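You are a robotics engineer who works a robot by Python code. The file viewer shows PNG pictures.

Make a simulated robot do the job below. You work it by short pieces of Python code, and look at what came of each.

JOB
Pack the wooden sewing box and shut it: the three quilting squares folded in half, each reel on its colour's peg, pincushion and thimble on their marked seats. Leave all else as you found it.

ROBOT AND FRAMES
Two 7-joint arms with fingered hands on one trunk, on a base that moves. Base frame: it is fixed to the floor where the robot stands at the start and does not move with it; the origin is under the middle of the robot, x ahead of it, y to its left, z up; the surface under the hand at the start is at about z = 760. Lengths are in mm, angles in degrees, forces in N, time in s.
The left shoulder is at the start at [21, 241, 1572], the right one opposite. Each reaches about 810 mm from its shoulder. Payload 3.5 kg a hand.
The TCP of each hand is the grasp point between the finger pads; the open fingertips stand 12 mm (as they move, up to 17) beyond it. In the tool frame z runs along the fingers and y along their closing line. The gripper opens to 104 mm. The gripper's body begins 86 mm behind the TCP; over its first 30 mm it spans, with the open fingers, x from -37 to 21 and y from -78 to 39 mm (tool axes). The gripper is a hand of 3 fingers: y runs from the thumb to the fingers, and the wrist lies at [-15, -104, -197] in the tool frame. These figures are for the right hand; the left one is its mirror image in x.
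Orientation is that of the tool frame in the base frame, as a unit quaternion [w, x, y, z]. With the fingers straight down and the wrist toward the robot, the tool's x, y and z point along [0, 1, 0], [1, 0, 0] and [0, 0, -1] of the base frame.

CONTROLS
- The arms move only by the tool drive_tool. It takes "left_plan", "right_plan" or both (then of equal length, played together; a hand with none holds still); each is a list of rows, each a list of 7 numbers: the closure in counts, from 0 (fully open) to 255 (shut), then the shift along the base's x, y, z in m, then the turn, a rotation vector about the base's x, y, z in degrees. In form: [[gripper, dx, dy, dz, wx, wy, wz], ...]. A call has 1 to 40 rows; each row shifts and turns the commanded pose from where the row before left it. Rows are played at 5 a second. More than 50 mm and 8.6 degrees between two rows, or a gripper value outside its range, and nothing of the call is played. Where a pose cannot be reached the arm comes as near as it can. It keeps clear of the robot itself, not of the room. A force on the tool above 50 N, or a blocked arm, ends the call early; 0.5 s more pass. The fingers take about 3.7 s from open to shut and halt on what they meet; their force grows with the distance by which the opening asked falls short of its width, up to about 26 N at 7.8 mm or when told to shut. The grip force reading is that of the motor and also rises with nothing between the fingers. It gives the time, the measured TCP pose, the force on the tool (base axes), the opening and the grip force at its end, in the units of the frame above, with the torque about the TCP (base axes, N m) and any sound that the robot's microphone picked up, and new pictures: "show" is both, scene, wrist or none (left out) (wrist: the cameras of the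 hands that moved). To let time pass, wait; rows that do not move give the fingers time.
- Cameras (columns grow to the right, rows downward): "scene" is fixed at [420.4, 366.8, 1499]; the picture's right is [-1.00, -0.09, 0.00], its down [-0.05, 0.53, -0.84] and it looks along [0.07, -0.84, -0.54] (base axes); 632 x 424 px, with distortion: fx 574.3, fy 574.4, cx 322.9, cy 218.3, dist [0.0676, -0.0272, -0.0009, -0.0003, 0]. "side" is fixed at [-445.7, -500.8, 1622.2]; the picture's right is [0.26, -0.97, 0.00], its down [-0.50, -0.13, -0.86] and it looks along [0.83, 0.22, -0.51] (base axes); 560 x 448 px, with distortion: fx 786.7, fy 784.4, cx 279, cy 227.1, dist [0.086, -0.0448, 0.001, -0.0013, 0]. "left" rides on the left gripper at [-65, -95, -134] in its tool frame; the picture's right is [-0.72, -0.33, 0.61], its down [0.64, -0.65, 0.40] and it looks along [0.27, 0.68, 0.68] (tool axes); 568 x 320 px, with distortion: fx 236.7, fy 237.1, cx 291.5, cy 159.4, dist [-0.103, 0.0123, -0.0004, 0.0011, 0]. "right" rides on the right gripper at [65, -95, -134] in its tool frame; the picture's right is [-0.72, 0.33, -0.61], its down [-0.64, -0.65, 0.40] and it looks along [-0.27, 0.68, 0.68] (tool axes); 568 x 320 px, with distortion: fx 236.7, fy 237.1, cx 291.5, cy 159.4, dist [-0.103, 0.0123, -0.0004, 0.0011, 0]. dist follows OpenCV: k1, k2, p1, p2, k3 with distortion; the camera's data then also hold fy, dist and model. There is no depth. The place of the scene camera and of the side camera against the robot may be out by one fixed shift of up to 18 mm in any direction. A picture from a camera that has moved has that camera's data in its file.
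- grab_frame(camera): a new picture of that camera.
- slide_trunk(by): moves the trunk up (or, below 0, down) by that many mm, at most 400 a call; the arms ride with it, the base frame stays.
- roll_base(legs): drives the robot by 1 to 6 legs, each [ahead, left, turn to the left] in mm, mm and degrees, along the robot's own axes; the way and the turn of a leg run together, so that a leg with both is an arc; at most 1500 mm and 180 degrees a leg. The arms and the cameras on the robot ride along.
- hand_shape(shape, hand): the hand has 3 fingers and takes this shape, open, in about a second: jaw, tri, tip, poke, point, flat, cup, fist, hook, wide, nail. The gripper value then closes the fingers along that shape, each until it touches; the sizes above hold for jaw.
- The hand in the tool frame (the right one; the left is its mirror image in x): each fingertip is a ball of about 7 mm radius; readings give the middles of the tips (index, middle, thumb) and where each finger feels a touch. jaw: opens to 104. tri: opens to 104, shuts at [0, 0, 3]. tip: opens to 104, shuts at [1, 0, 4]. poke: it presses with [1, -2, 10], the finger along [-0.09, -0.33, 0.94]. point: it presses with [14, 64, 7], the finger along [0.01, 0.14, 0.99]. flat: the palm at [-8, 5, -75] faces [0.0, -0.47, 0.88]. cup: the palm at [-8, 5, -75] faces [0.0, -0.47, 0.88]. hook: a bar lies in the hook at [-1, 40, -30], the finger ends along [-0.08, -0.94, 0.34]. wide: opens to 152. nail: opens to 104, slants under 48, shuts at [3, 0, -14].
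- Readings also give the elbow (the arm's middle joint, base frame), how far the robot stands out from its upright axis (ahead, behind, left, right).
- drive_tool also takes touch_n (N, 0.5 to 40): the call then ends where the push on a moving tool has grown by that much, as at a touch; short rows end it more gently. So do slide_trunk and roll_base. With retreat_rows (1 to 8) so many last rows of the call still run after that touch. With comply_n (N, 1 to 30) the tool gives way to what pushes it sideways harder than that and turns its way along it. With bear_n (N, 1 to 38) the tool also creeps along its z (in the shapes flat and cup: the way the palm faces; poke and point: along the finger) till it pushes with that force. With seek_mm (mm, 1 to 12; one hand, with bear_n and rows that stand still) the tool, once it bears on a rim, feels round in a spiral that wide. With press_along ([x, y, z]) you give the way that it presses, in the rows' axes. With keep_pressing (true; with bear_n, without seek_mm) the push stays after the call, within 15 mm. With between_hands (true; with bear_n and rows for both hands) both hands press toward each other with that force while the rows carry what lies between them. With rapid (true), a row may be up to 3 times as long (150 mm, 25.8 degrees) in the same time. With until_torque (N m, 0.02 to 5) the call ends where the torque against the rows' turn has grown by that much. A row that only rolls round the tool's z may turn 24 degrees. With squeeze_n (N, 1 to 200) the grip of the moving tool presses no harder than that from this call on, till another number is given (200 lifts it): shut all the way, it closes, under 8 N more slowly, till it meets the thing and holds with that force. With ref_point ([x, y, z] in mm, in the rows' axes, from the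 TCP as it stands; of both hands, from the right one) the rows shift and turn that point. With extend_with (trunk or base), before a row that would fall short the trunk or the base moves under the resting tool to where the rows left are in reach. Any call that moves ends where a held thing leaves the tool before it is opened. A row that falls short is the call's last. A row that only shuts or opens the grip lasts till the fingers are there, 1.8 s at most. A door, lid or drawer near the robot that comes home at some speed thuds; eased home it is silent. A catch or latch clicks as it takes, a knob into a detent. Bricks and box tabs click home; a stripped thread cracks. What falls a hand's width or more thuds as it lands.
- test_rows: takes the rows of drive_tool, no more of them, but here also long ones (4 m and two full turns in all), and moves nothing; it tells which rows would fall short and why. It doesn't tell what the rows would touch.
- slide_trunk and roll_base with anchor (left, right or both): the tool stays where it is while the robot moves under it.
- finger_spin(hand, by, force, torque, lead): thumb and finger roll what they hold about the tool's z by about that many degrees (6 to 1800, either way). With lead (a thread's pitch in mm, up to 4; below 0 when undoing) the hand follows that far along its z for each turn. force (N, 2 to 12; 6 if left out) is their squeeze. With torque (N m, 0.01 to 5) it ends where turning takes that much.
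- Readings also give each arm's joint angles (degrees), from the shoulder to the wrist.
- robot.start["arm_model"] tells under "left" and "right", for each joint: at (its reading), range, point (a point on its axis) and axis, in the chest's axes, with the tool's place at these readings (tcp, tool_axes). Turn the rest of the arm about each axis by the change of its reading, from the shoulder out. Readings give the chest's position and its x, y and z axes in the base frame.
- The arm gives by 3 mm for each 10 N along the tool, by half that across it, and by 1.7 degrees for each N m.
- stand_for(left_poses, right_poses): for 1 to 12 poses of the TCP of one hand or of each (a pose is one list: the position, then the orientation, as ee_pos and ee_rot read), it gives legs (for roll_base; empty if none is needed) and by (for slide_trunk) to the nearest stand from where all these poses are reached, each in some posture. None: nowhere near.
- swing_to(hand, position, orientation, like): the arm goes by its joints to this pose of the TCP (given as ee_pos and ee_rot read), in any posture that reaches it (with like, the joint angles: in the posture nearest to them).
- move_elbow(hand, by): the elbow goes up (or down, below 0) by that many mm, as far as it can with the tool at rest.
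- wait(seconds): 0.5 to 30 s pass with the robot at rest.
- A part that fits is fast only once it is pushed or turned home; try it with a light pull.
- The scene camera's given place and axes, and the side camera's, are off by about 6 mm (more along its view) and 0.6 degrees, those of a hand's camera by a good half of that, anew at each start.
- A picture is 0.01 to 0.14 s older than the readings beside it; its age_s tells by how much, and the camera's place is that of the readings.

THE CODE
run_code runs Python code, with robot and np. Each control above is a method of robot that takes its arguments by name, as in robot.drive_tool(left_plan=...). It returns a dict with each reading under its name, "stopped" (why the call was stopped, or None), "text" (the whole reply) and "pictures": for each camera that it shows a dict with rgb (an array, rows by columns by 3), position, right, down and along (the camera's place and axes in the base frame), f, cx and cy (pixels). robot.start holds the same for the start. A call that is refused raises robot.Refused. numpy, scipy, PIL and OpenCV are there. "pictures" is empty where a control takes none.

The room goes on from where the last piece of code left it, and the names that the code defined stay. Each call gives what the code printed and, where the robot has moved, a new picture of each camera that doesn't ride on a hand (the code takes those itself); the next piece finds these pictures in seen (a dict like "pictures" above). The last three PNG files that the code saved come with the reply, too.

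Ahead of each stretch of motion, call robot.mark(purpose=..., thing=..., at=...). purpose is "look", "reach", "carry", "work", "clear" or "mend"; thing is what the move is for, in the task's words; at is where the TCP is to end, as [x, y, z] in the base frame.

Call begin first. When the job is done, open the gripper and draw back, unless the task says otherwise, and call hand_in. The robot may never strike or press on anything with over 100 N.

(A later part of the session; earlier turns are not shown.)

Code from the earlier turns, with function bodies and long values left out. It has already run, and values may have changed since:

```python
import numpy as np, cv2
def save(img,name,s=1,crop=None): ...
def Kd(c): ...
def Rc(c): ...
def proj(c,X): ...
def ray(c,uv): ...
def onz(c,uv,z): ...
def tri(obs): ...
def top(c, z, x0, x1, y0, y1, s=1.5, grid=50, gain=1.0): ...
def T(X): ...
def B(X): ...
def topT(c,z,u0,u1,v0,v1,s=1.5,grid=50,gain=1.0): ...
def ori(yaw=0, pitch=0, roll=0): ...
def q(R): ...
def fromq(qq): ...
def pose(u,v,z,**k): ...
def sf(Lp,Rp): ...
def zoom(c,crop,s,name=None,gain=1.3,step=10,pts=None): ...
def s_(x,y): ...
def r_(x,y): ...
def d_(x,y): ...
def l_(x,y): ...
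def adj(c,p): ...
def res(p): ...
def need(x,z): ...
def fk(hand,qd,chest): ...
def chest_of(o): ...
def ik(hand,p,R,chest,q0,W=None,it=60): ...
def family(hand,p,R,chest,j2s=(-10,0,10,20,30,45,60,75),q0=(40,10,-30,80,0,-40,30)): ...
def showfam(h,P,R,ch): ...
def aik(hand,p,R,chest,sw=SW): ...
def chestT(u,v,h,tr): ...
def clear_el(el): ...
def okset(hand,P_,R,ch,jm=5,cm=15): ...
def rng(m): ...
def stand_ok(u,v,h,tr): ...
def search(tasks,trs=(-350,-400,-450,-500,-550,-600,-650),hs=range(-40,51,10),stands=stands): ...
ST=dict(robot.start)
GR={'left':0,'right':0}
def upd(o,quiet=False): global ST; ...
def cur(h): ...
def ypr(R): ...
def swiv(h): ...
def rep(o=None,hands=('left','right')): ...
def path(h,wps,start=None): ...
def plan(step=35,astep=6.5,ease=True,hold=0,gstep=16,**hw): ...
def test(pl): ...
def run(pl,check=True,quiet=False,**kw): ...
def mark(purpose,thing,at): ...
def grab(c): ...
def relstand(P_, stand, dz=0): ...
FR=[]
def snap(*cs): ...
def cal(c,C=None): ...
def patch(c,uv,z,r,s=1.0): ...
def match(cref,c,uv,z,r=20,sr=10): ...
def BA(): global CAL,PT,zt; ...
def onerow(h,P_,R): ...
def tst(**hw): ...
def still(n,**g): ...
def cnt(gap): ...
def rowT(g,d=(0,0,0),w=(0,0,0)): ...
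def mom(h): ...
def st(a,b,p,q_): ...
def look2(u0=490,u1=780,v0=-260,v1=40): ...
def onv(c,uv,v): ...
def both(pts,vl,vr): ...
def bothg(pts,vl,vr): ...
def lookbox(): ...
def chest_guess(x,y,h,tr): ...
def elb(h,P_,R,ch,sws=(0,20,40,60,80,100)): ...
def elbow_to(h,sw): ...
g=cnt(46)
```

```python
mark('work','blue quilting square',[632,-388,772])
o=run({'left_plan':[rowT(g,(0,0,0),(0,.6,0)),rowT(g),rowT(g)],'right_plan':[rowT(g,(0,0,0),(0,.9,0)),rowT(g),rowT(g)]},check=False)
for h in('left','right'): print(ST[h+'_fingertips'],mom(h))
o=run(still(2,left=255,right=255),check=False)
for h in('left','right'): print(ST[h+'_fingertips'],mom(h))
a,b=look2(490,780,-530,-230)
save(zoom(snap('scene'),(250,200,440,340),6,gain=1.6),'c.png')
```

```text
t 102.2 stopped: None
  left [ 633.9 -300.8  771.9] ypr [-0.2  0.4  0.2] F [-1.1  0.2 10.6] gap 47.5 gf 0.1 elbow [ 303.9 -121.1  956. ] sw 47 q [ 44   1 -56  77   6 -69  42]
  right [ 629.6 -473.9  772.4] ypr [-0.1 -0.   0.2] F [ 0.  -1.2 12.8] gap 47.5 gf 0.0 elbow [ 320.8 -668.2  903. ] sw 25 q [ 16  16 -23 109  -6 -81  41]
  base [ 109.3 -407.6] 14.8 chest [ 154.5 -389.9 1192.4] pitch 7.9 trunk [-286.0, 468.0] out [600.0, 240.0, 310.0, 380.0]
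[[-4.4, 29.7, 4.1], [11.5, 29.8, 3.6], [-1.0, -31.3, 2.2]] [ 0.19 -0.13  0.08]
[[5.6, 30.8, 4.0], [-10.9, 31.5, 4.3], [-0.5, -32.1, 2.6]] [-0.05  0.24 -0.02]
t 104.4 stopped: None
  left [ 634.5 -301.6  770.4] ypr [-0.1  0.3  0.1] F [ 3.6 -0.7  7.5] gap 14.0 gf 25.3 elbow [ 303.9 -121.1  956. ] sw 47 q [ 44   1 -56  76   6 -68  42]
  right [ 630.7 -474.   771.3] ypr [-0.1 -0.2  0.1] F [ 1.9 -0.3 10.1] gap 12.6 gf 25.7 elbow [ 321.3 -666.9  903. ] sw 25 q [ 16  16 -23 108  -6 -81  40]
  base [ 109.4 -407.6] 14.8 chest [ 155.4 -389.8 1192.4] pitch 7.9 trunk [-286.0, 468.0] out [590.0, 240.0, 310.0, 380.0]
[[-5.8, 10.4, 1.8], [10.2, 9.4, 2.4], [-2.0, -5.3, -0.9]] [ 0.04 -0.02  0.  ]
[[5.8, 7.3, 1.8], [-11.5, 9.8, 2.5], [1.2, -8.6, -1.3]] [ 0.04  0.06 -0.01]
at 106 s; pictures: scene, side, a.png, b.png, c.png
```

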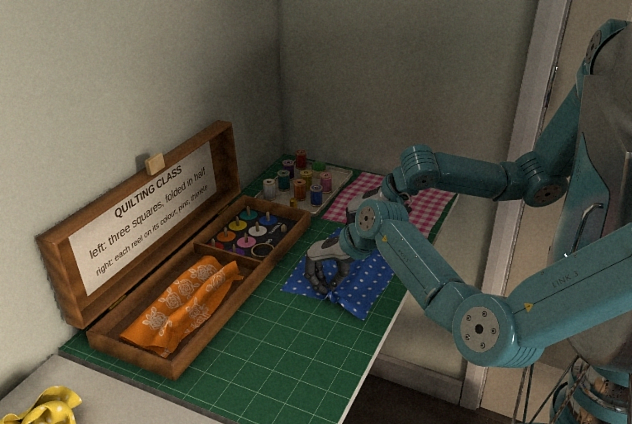

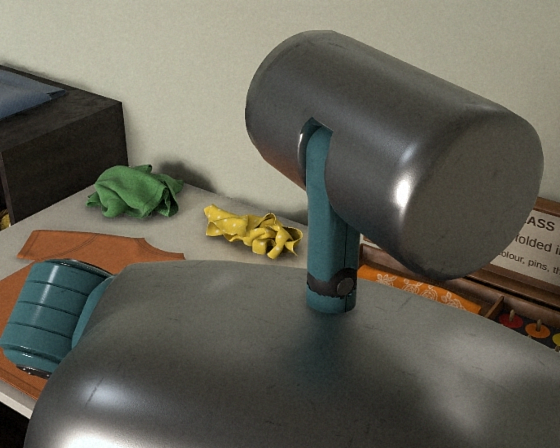

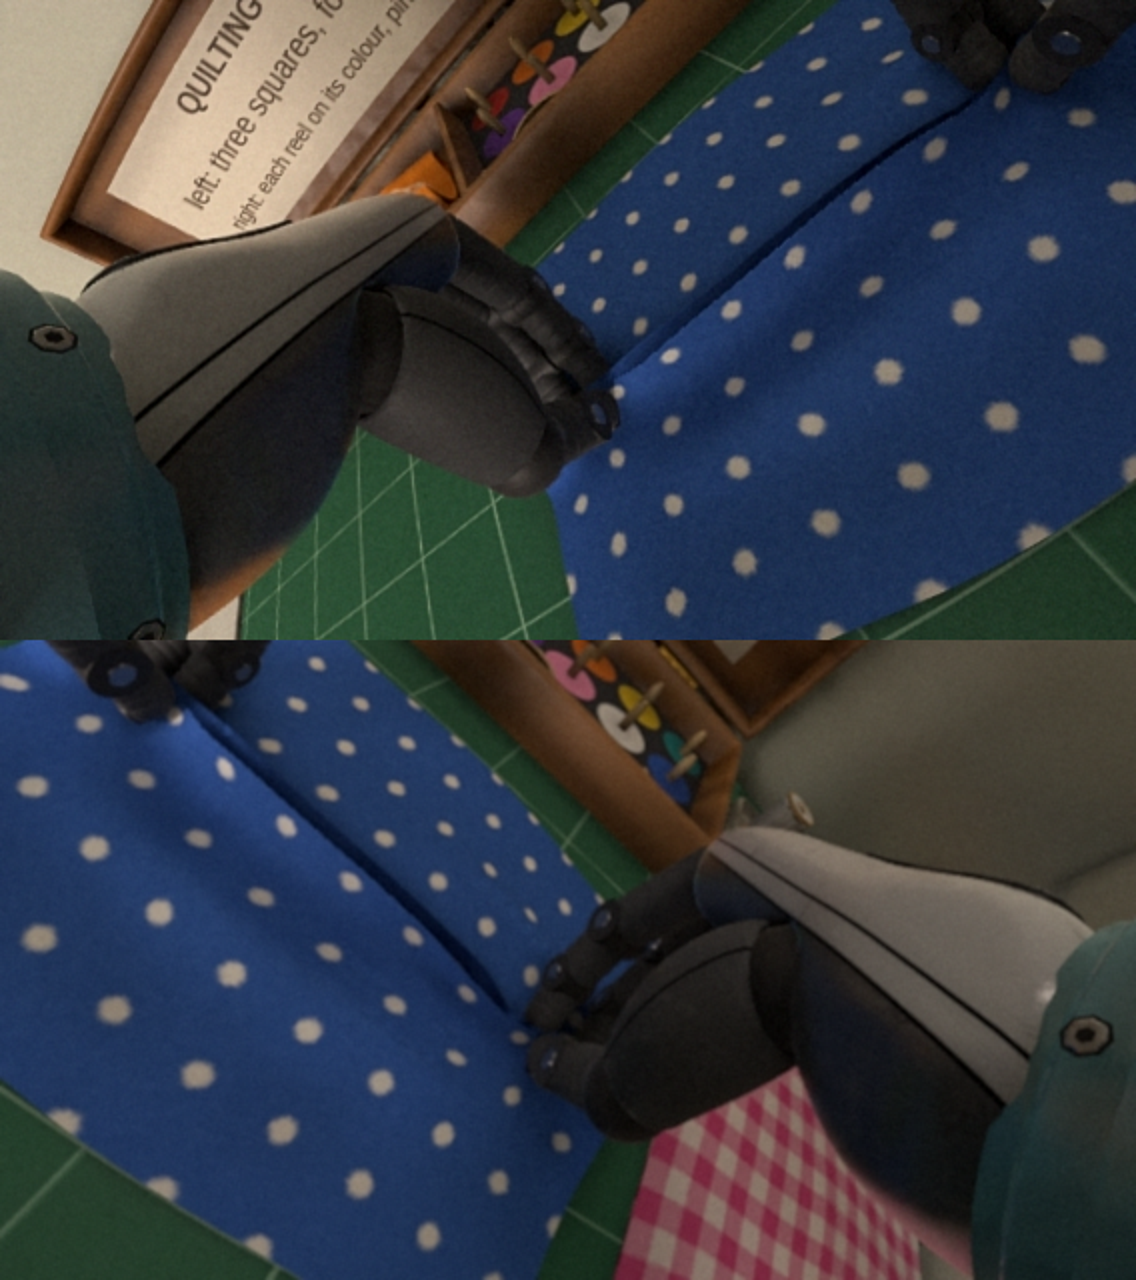

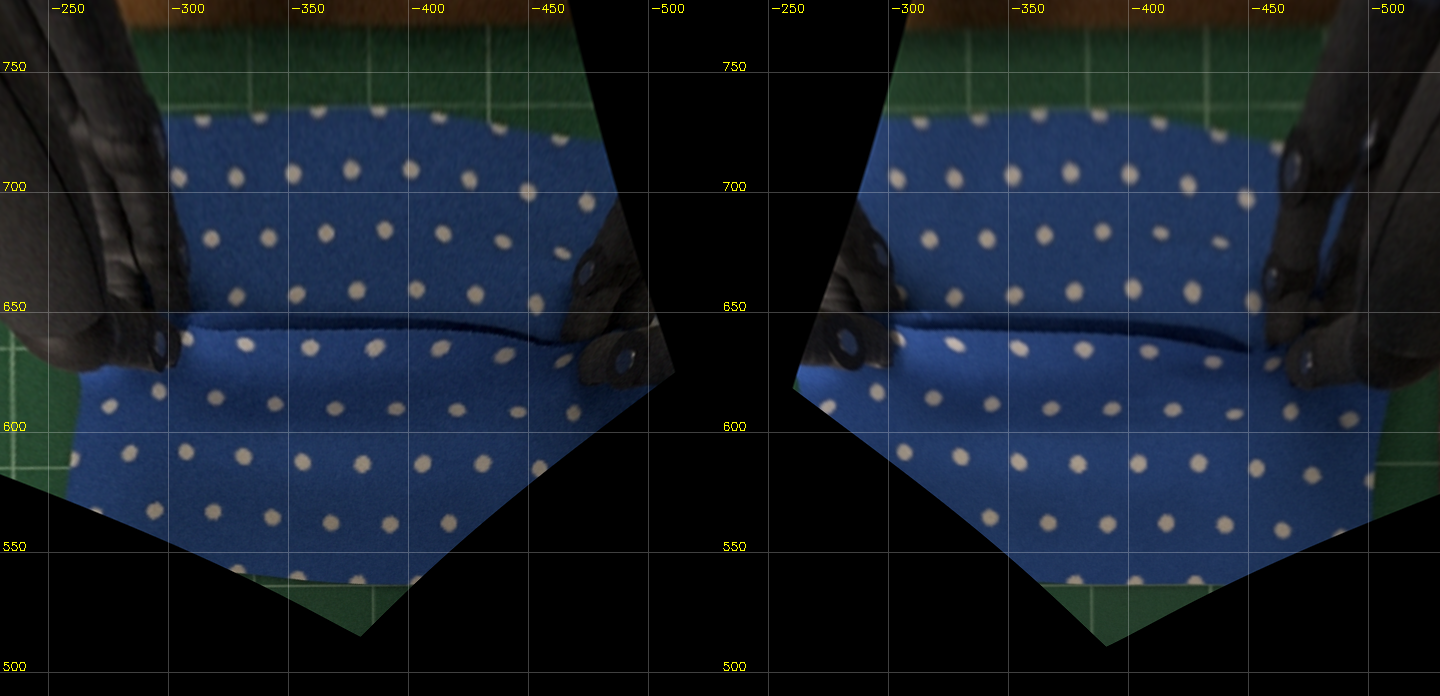

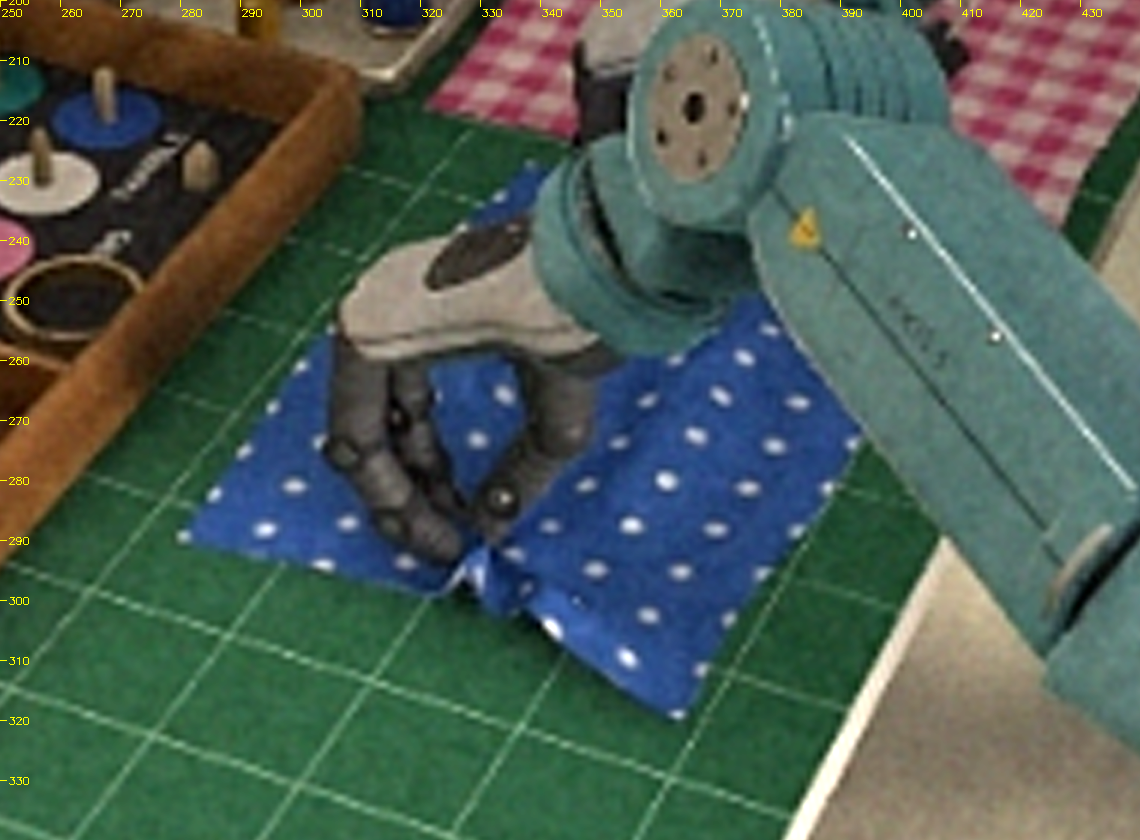

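```python
GR['left']=GR['right']=255
mark('carry','blue quilting square',[880,-152,800])
o=run(plan(left=[([634,-301,800],ori()),([660,-280,892],ori(pitch=2))],right=[([632,-473.5,800],ori()),([660,-452.5,892],ori(pitch=2))],step=[10,24]))
for h in('left','right'): print(ST[h+'_fingertips'],mom(h))
a,b=snap('left','right'); save(np.vstack([a['rgb'],b['rgb']]),'a.png',2)
save(zoom(snap('scene'),(230,190,420,330),6,gain=1.8),'c.png')
```

```text
t 107.9 stopped: None
  left [ 658.5 -279.2  887.1] ypr [ 0.2  1.5 -0.1] F [ 0.2 -0.6  0.6] gap 0.0 gf 26.3 elbow [ 337.  -106.7  990. ] sw 46 q [ 53   2 -49  86  13 -83  37]
  right [ 658.6 -453.1  886.6] ypr [-0.1  1.2 -0.3] F [ 0.7  0.1 -0.4] gap 0.0 gf 26.1 elbow [ 384.3 -629.7  925. ] sw 24 q [  30   12  -22  114   -4 -100   35]
  base [ 109.3 -407.6] 14.8 chest [ 156.3 -390.  1192.2] pitch 8.0 trunk [-286.0, 468.0] out [610.0, 240.0, 310.0, 350.0]
[[-7.5, 8.6, 4.0], [8.0, -0.3, 2.5], [-4.8, -5.3, 1.8]] [0.06 0.11 0.  ]
[[6.3, 4.9, 3.7], [-8.7, 1.6, 4.6], [1.9, -6.6, 1.2]] [0.   0.08 0.  ]
at 109 s; pictures: scene, side, a.png, c.png
```

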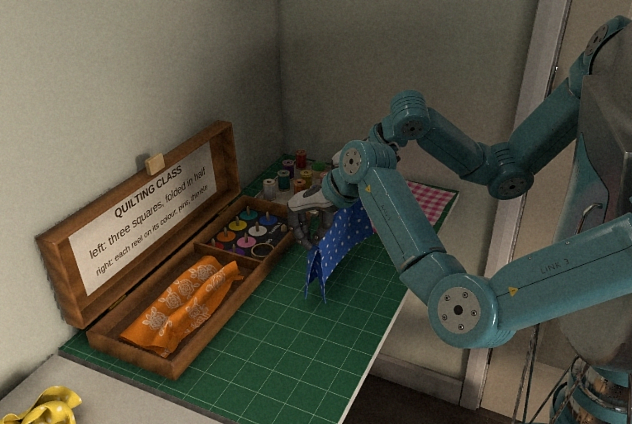

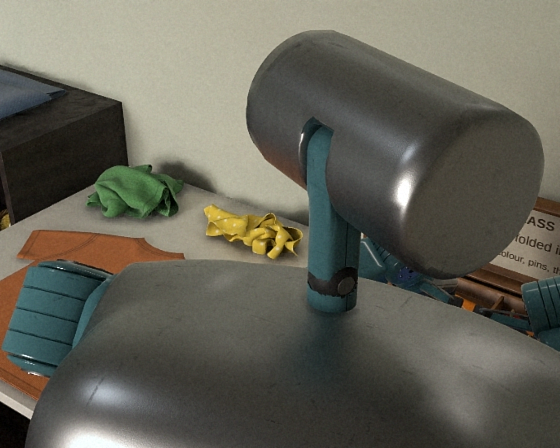

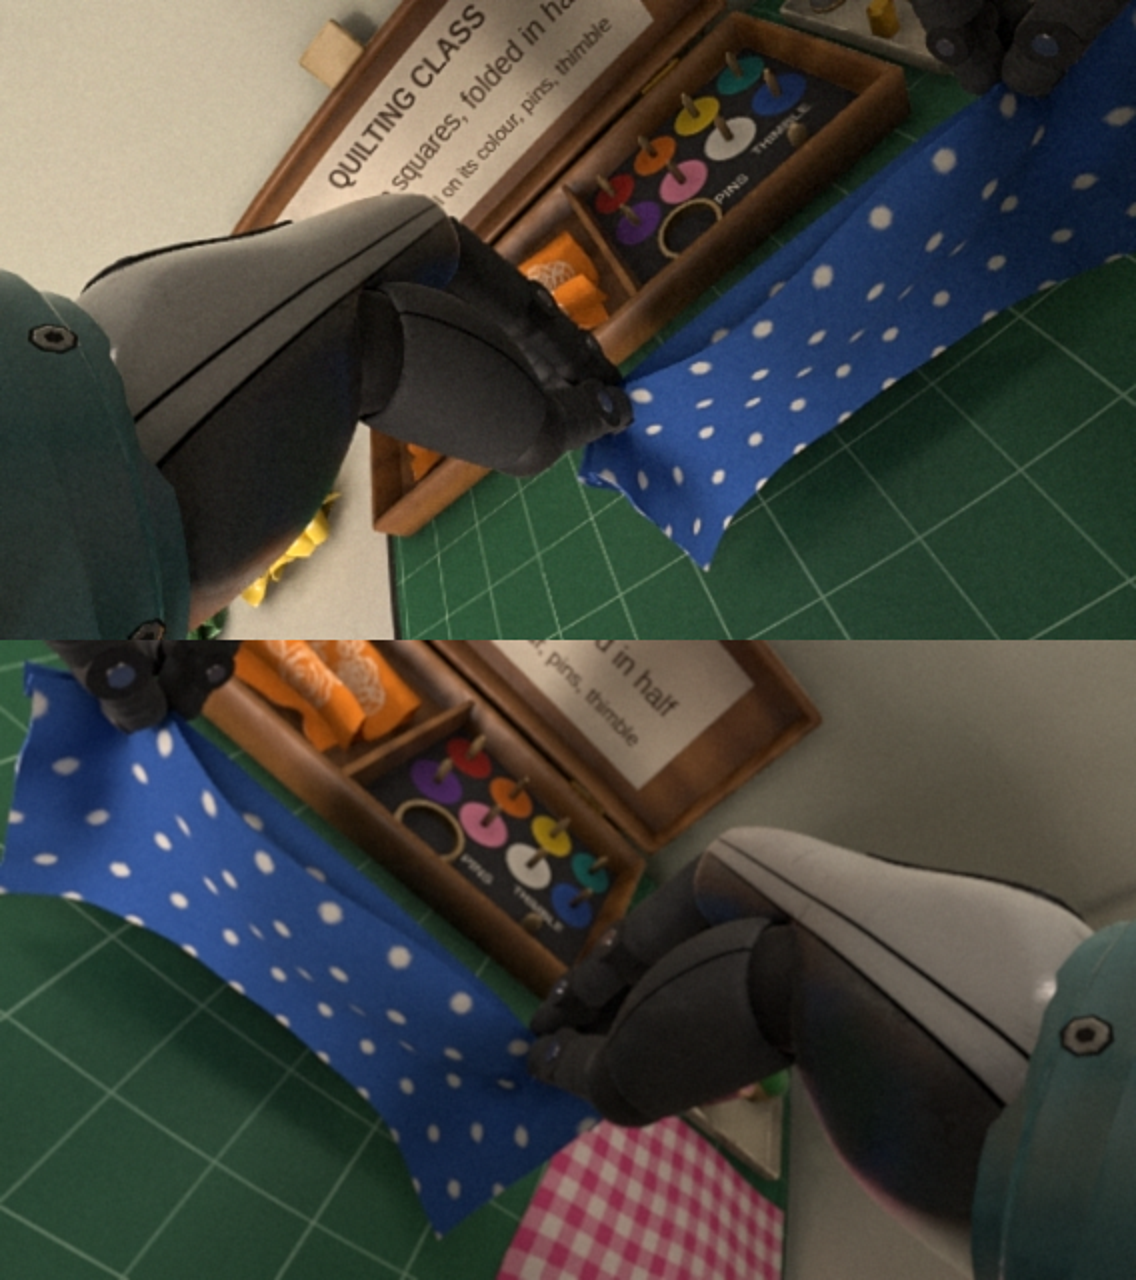

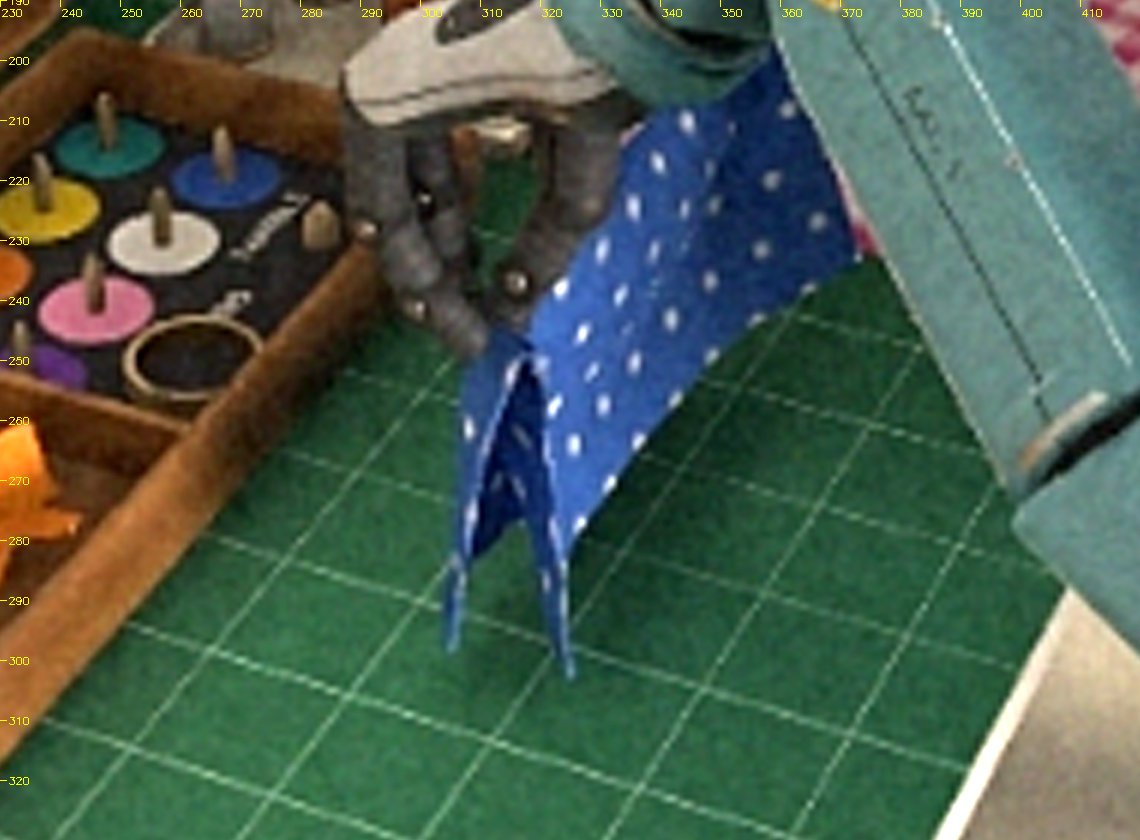

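```python
sc=FR[-1]
X,e=tri([(cal(a),l_(707,568)),(cal(sc),(230+571/6,190+677/6))]); print('near-left corner',T(X),e, 'far',onv(sc,(230+452/6,190+650/6),T(X)[1]))
print('near-right', st(a,b,(1136,262),(440,1237)))
o=run(plan(left=[([715,-150,897],ori(pitch=4)),([735,-62,897],ori(pitch=6))],right=[([715,-323,897],ori(pitch=4)),([735,-235,897],ori(pitch=6))],step=28))
elb('left',[735,-62,897],ori(pitch=6),chestT(109.3,-407.6,14.8,-615),(30,40,50,60)); elb('right',[735,-235,897],ori(pitch=6),chestT(109.3,-407.6,14.8,-615),(20,30,40,60,80))
elb('left',[893,-62,800],ori(pitch=6),chestT(109.3,-407.6,14.8,-615),(30,40,50,60)); elb('right',[893,-235,800],ori(pitch=6),chestT(109.3,-407.6,14.8,-615),(20,30,40,60,80))
a,b=snap('left','right'); save(np.vstack([a['rgb'],b['rgb']]),'a.png',2)
```

```text
near-left corner [ 615.9 -249.1  785.4] [array([0.9, 1.1]), array([-0.6, -0.3])] far [ 656.  -249.1  780.7]
near-right (array([ 619.8, -497.4,  744.8]), [array([10.7,  2.8]), array([ 1.2, -8. ])])
t 111.7 stopped: None
  left [735.1 -62.1 897.1] ypr [-0.1  6.1 -0.1] F [-0.   0.4  0.8] gap 0.0 gf 26.6 elbow [ 336.1  -20.7 1033. ] sw 40 q [ 61  17 -37  65  32 -62  10]
  right [ 735.  -235.2  896.4] ypr [-0.1  6.1  0.4] F [-0.1 -0.1  0.7] gap 0.0 gf 26.2 elbow [ 480.7 -498.2 1055. ] sw 59 q [ 68  -5 -58  59   7 -82  66]
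  base [ 109.3 -407.6] 14.8 chest [ 156.2 -390.2 1192.7] pitch 7.9 trunk [-286.0, 468.0] out [740.0, 240.0, 380.0, 300.0]
left [735, -62, 897] 30:[458   8 854] m7 40:[447  36 871] m11 50:[435  60 892] m17 60:[423  79 917] m23
right [735, -235, 897] 20:[ 478 -348  856] m-17 30:[ 502 -366  852] m-11 40:[ 526 -386  853] m-4 60:[ 568 -427  870] m-7 80:[ 599 -466  904] m-6
left [893, -62, 800] 30:[498 -62 914] m14 40:[497 -53 919] m14 50:[495 -45 926] m14 60:[494 -38 934] m14
right [893, -235, 800] 20:[ 562 -412  888] m1 30:[ 571 -423  889] m4 40:[ 579 -434  893] m7 60:[ 593 -453  907] m13 80:[ 603 -468  928] m18
at 112 s; pictures: scene, side, a.png
```

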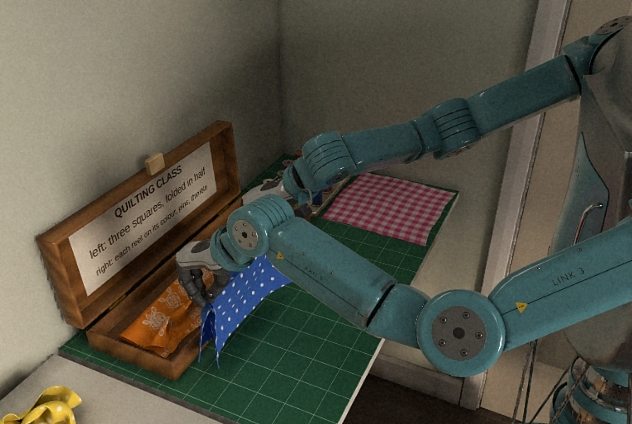

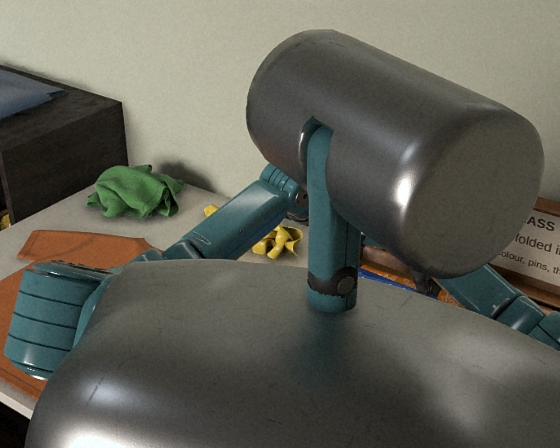

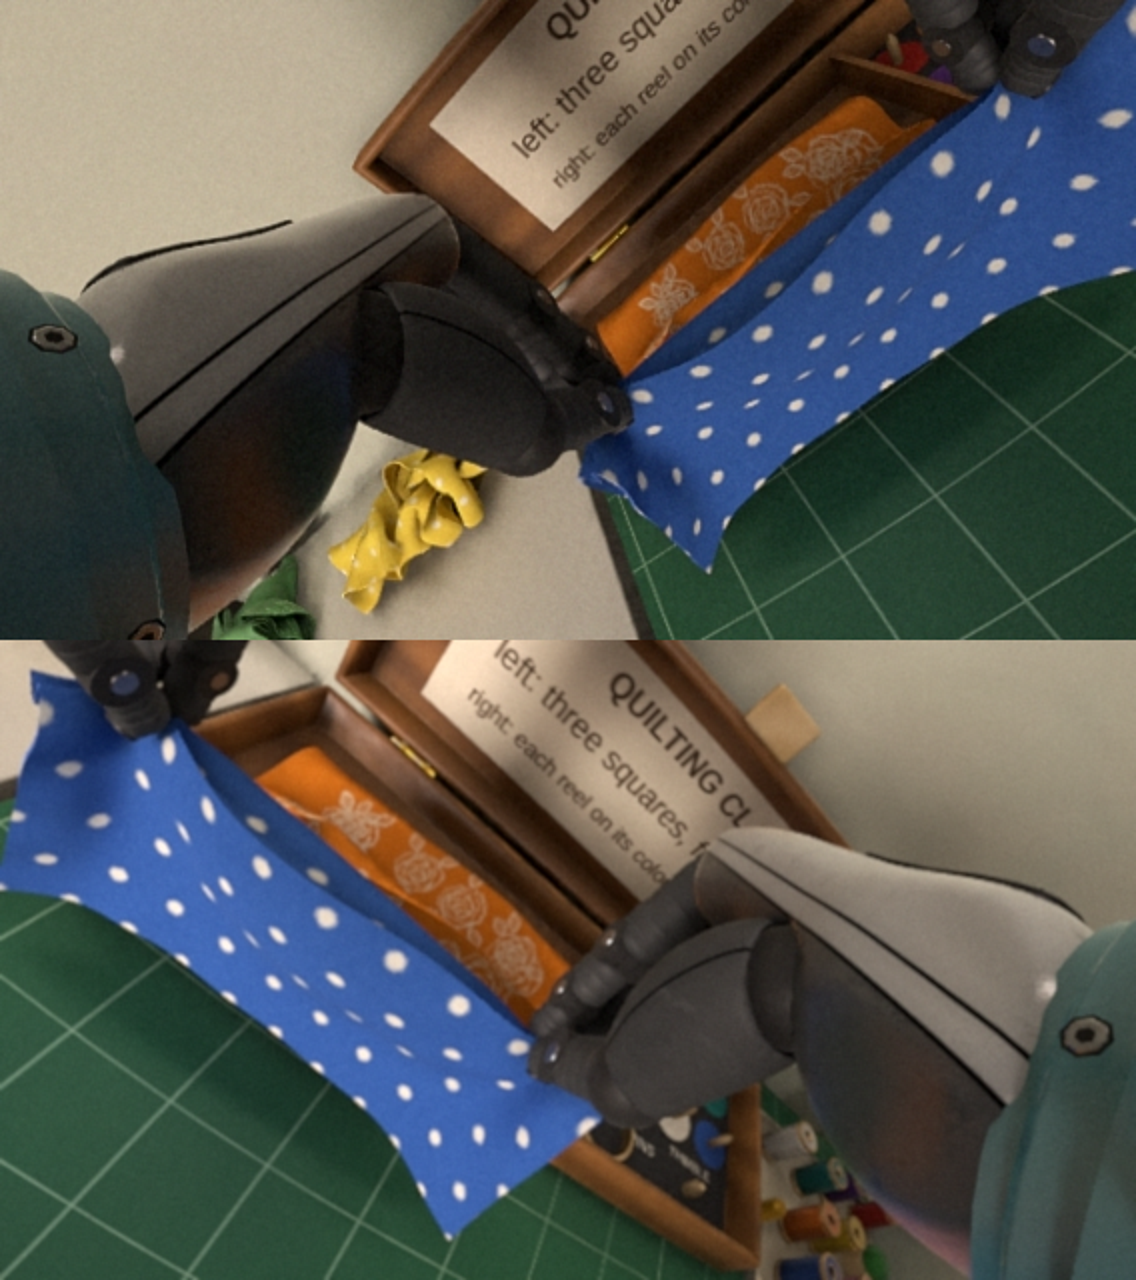

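```python
o=run(plan(**both([(785,878,13)],-61,-234),step=20))
o=upd(robot.slide_trunk(by=-235,anchor='both'))
o=run(plan(**both([(830,858,11),(872,830,8),(892,806,6)],-61,-234),step=[20,16,10]))
a,b=lookbox()
```

```text
t 113.4 stopped: None
  left [785.  -61.2 878.1] ypr [-0.1 12.8  0.1] F [0.1 0.5 1.2] gap 0.0 gf 25.6 elbow [ 359.5  -49.4 1047. ] sw 38 q [ 65  10 -37  46  33 -45   4]
  right [ 784.5 -233.1  878.8] ypr [ 0.3 13.1 -0.3] F [-0.3  0.4  0.6] gap 0.0 gf 26.0 elbow [ 485.5 -479.4 1081. ] sw 73 q [ 75  -8 -72  41  11 -66  74]
  base [ 109.3 -407.6] 14.8 chest [ 156.1 -389.8 1192.4] pitch 8.0 trunk [-286.0, 468.0] out [780.0, 240.0, 350.0, 300.0]
t 117.8 stopped: None
  left [784.6 -60.4 878. ] ypr [-0.1 12.8  0.1] F [0.4 1.  1.1] gap 0.0 gf 26.1 elbow [447.1  27.8 857. ] sw 41 q [ 91  20 -30  89  36 -90  19]
  right [ 784.9 -233.9  878.7] ypr [ 0.3 13.1 -0.3] F [0.1 0.4 0. ] gap 0.0 gf 25.9 elbow [ 613.4 -493.9  914. ] sw 88 q [ 104    0  -58   83   20 -109   66]
  base [ 109.3 -407.6] 14.8 chest [ 248.8 -365.1  956.5] pitch 23.9 trunk [-51.0, 703.0] out [780.0, 240.0, 400.0, 300.0]
t 120.7 stopped: None
  left [892.2 -61.4 805.6] ypr [ 0.2  6.2 -0.1] F [0.  0.4 1.4] gap 0.0 gf 25.5 elbow [495.9 -52.2 922. ] sw 40 q [104   3 -34  35  35 -66   3]
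  right [ 891.8 -233.8  806. ] ypr [-0.1  6.2  0. ] F [0.2 0.3 0.2] gap 0.0 gf 25.9 elbow [ 606.4 -471.9  939. ] sw 87 q [110  -3 -67  44  33 -80  59]
  base [ 109.3 -407.6] 14.8 chest [ 248.3 -365.2  957.5] pitch 23.8 trunk [-51.0, 703.0] out [890.0, 240.0, 310.0, 300.0]
at 121 s; pictures: scene, side, a.png, b.png, c.png
```

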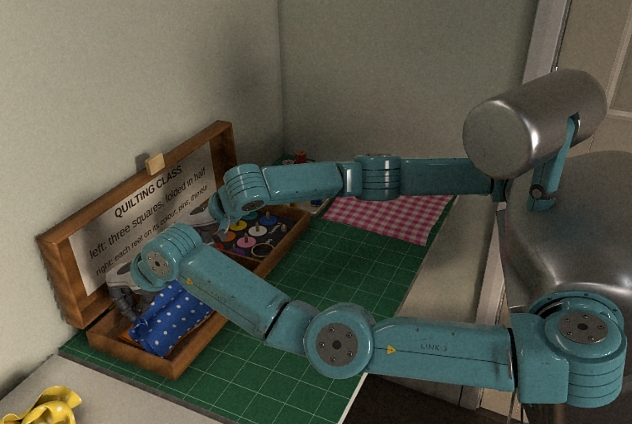

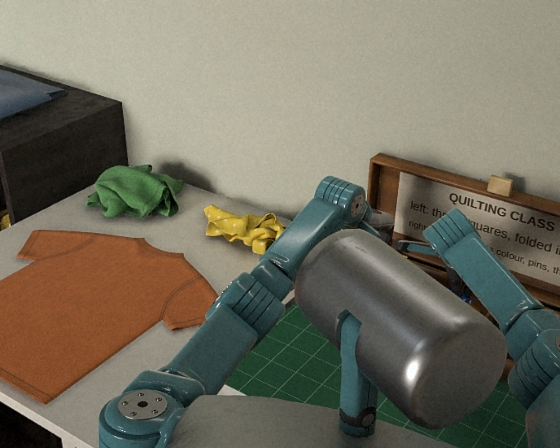

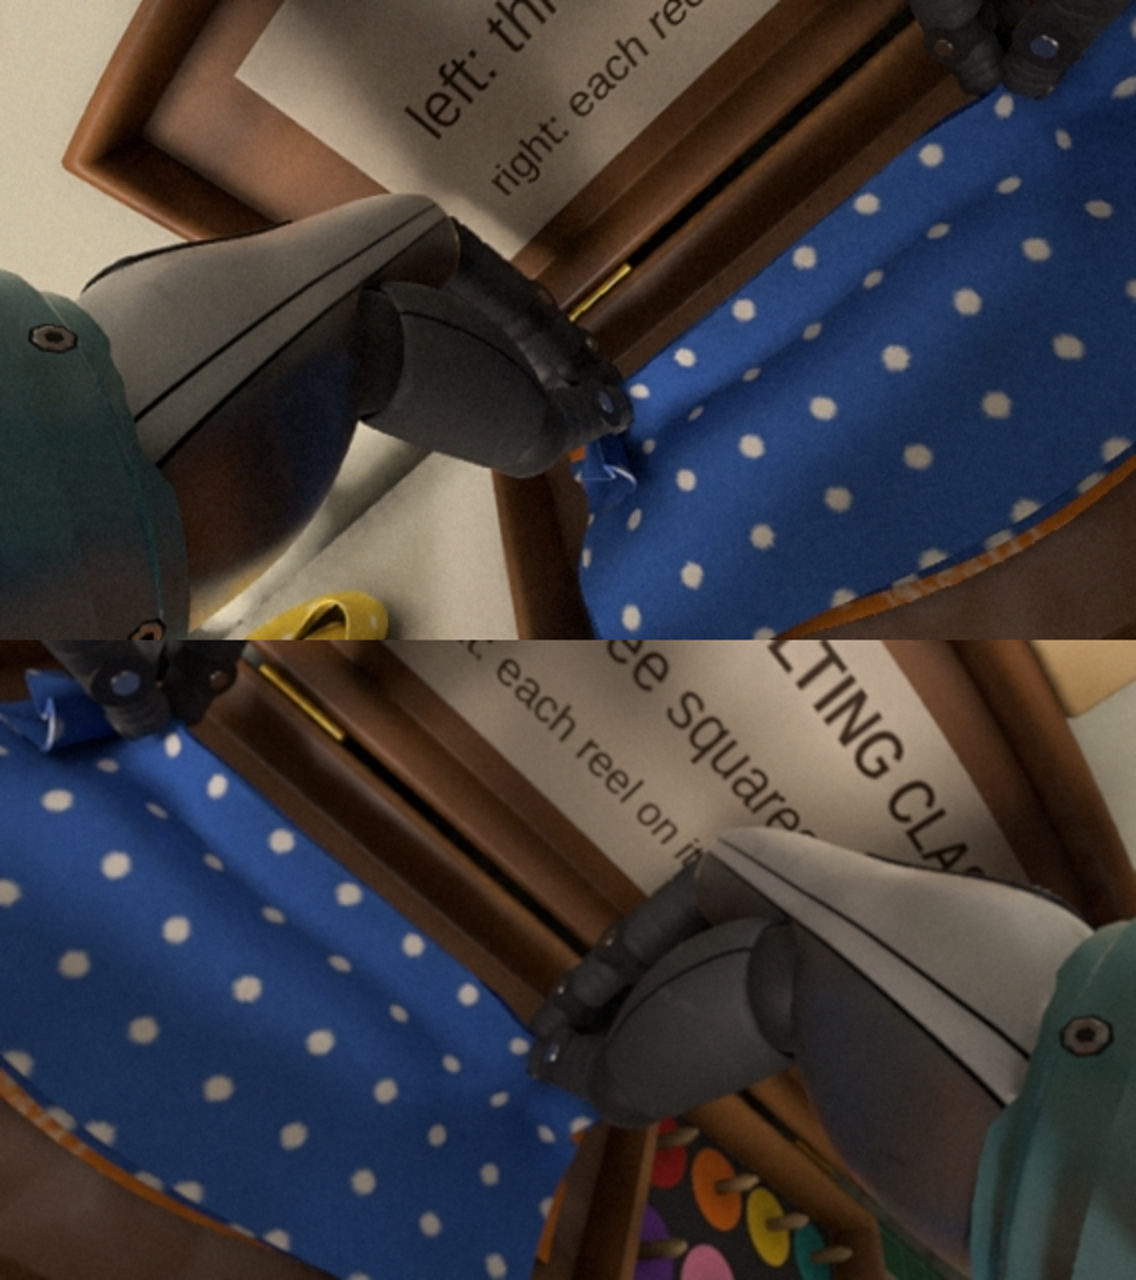

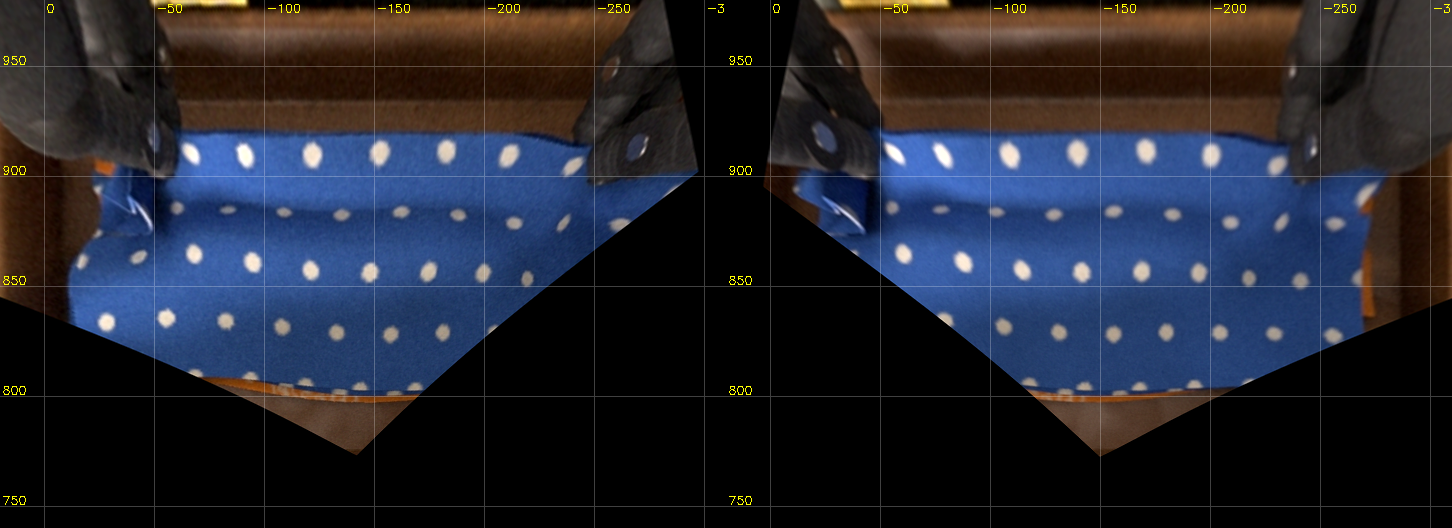

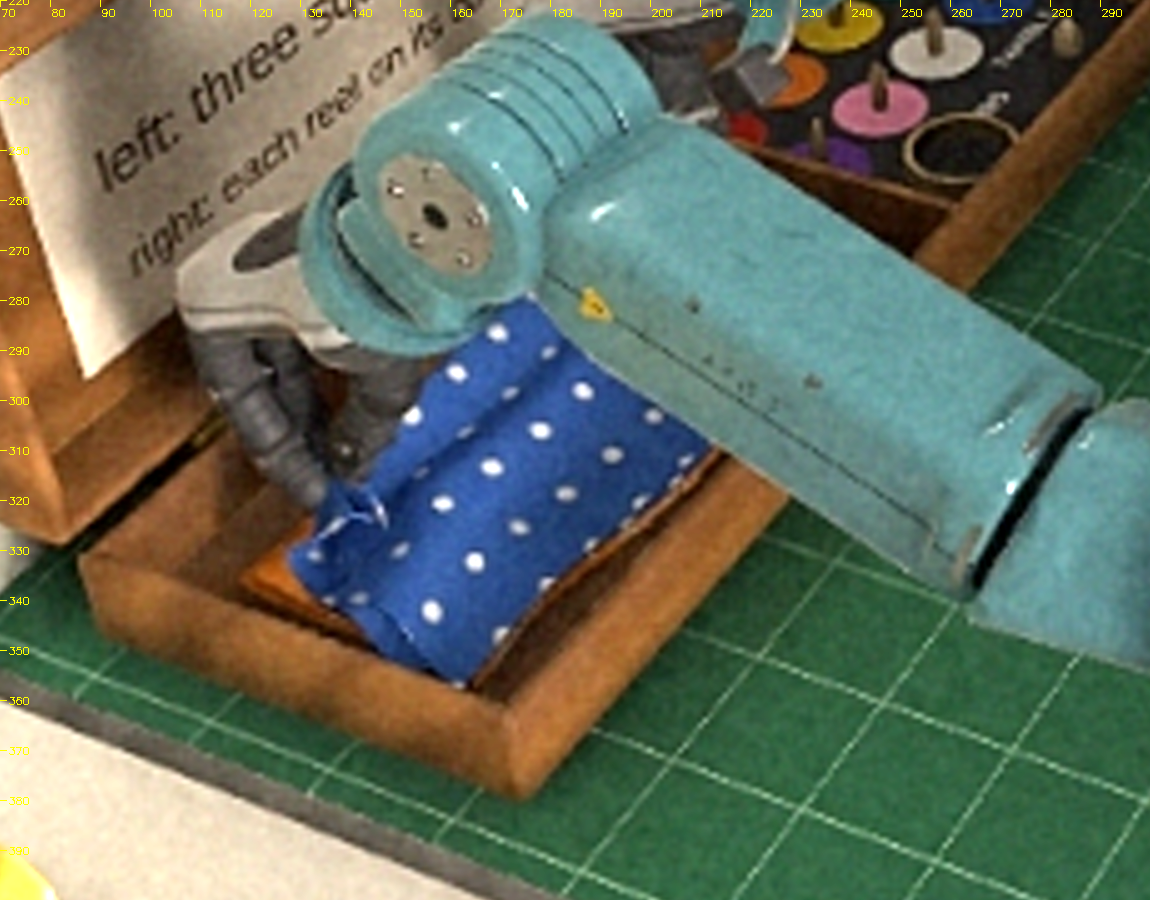

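```python
mark('clear','blue quilting square',[850,-152,865])
g=cnt(26)
o=run(plan(**bothg([(895,812,9,g),(885,840,10,g),(850,865,8,cnt(40))],-63,-236),step=[4,12,20],gstep=16))
a,b=lookbox()
```

```text
t 123.2 stopped: None
  left [849.3 -62.6 864.3] ypr [-0.   7.9  0.1] F [0.7 0.5 0.8] gap 40.7 gf 0.1 elbow [481.1 -15.  901. ] sw 41 q [100  10 -33  61  34 -81  10]
  right [ 850.5 -236.4  864.8] ypr [0.1 8.1 0.1] F [ 0.3  0.3 -0.4] gap 38.9 gf 0.0 elbow [ 616.1 -498.2  961. ] sw 96 q [114   2 -69  62  37 -92  65]
  base [ 109.3 -407.6] 14.8 chest [ 248.7 -365.   956.7] pitch 23.8 trunk [-51.0, 703.0] out [870.0, 240.0, 350.0, 300.0]
at 123 s; pictures: scene, side, a.png, b.png, c.png
```

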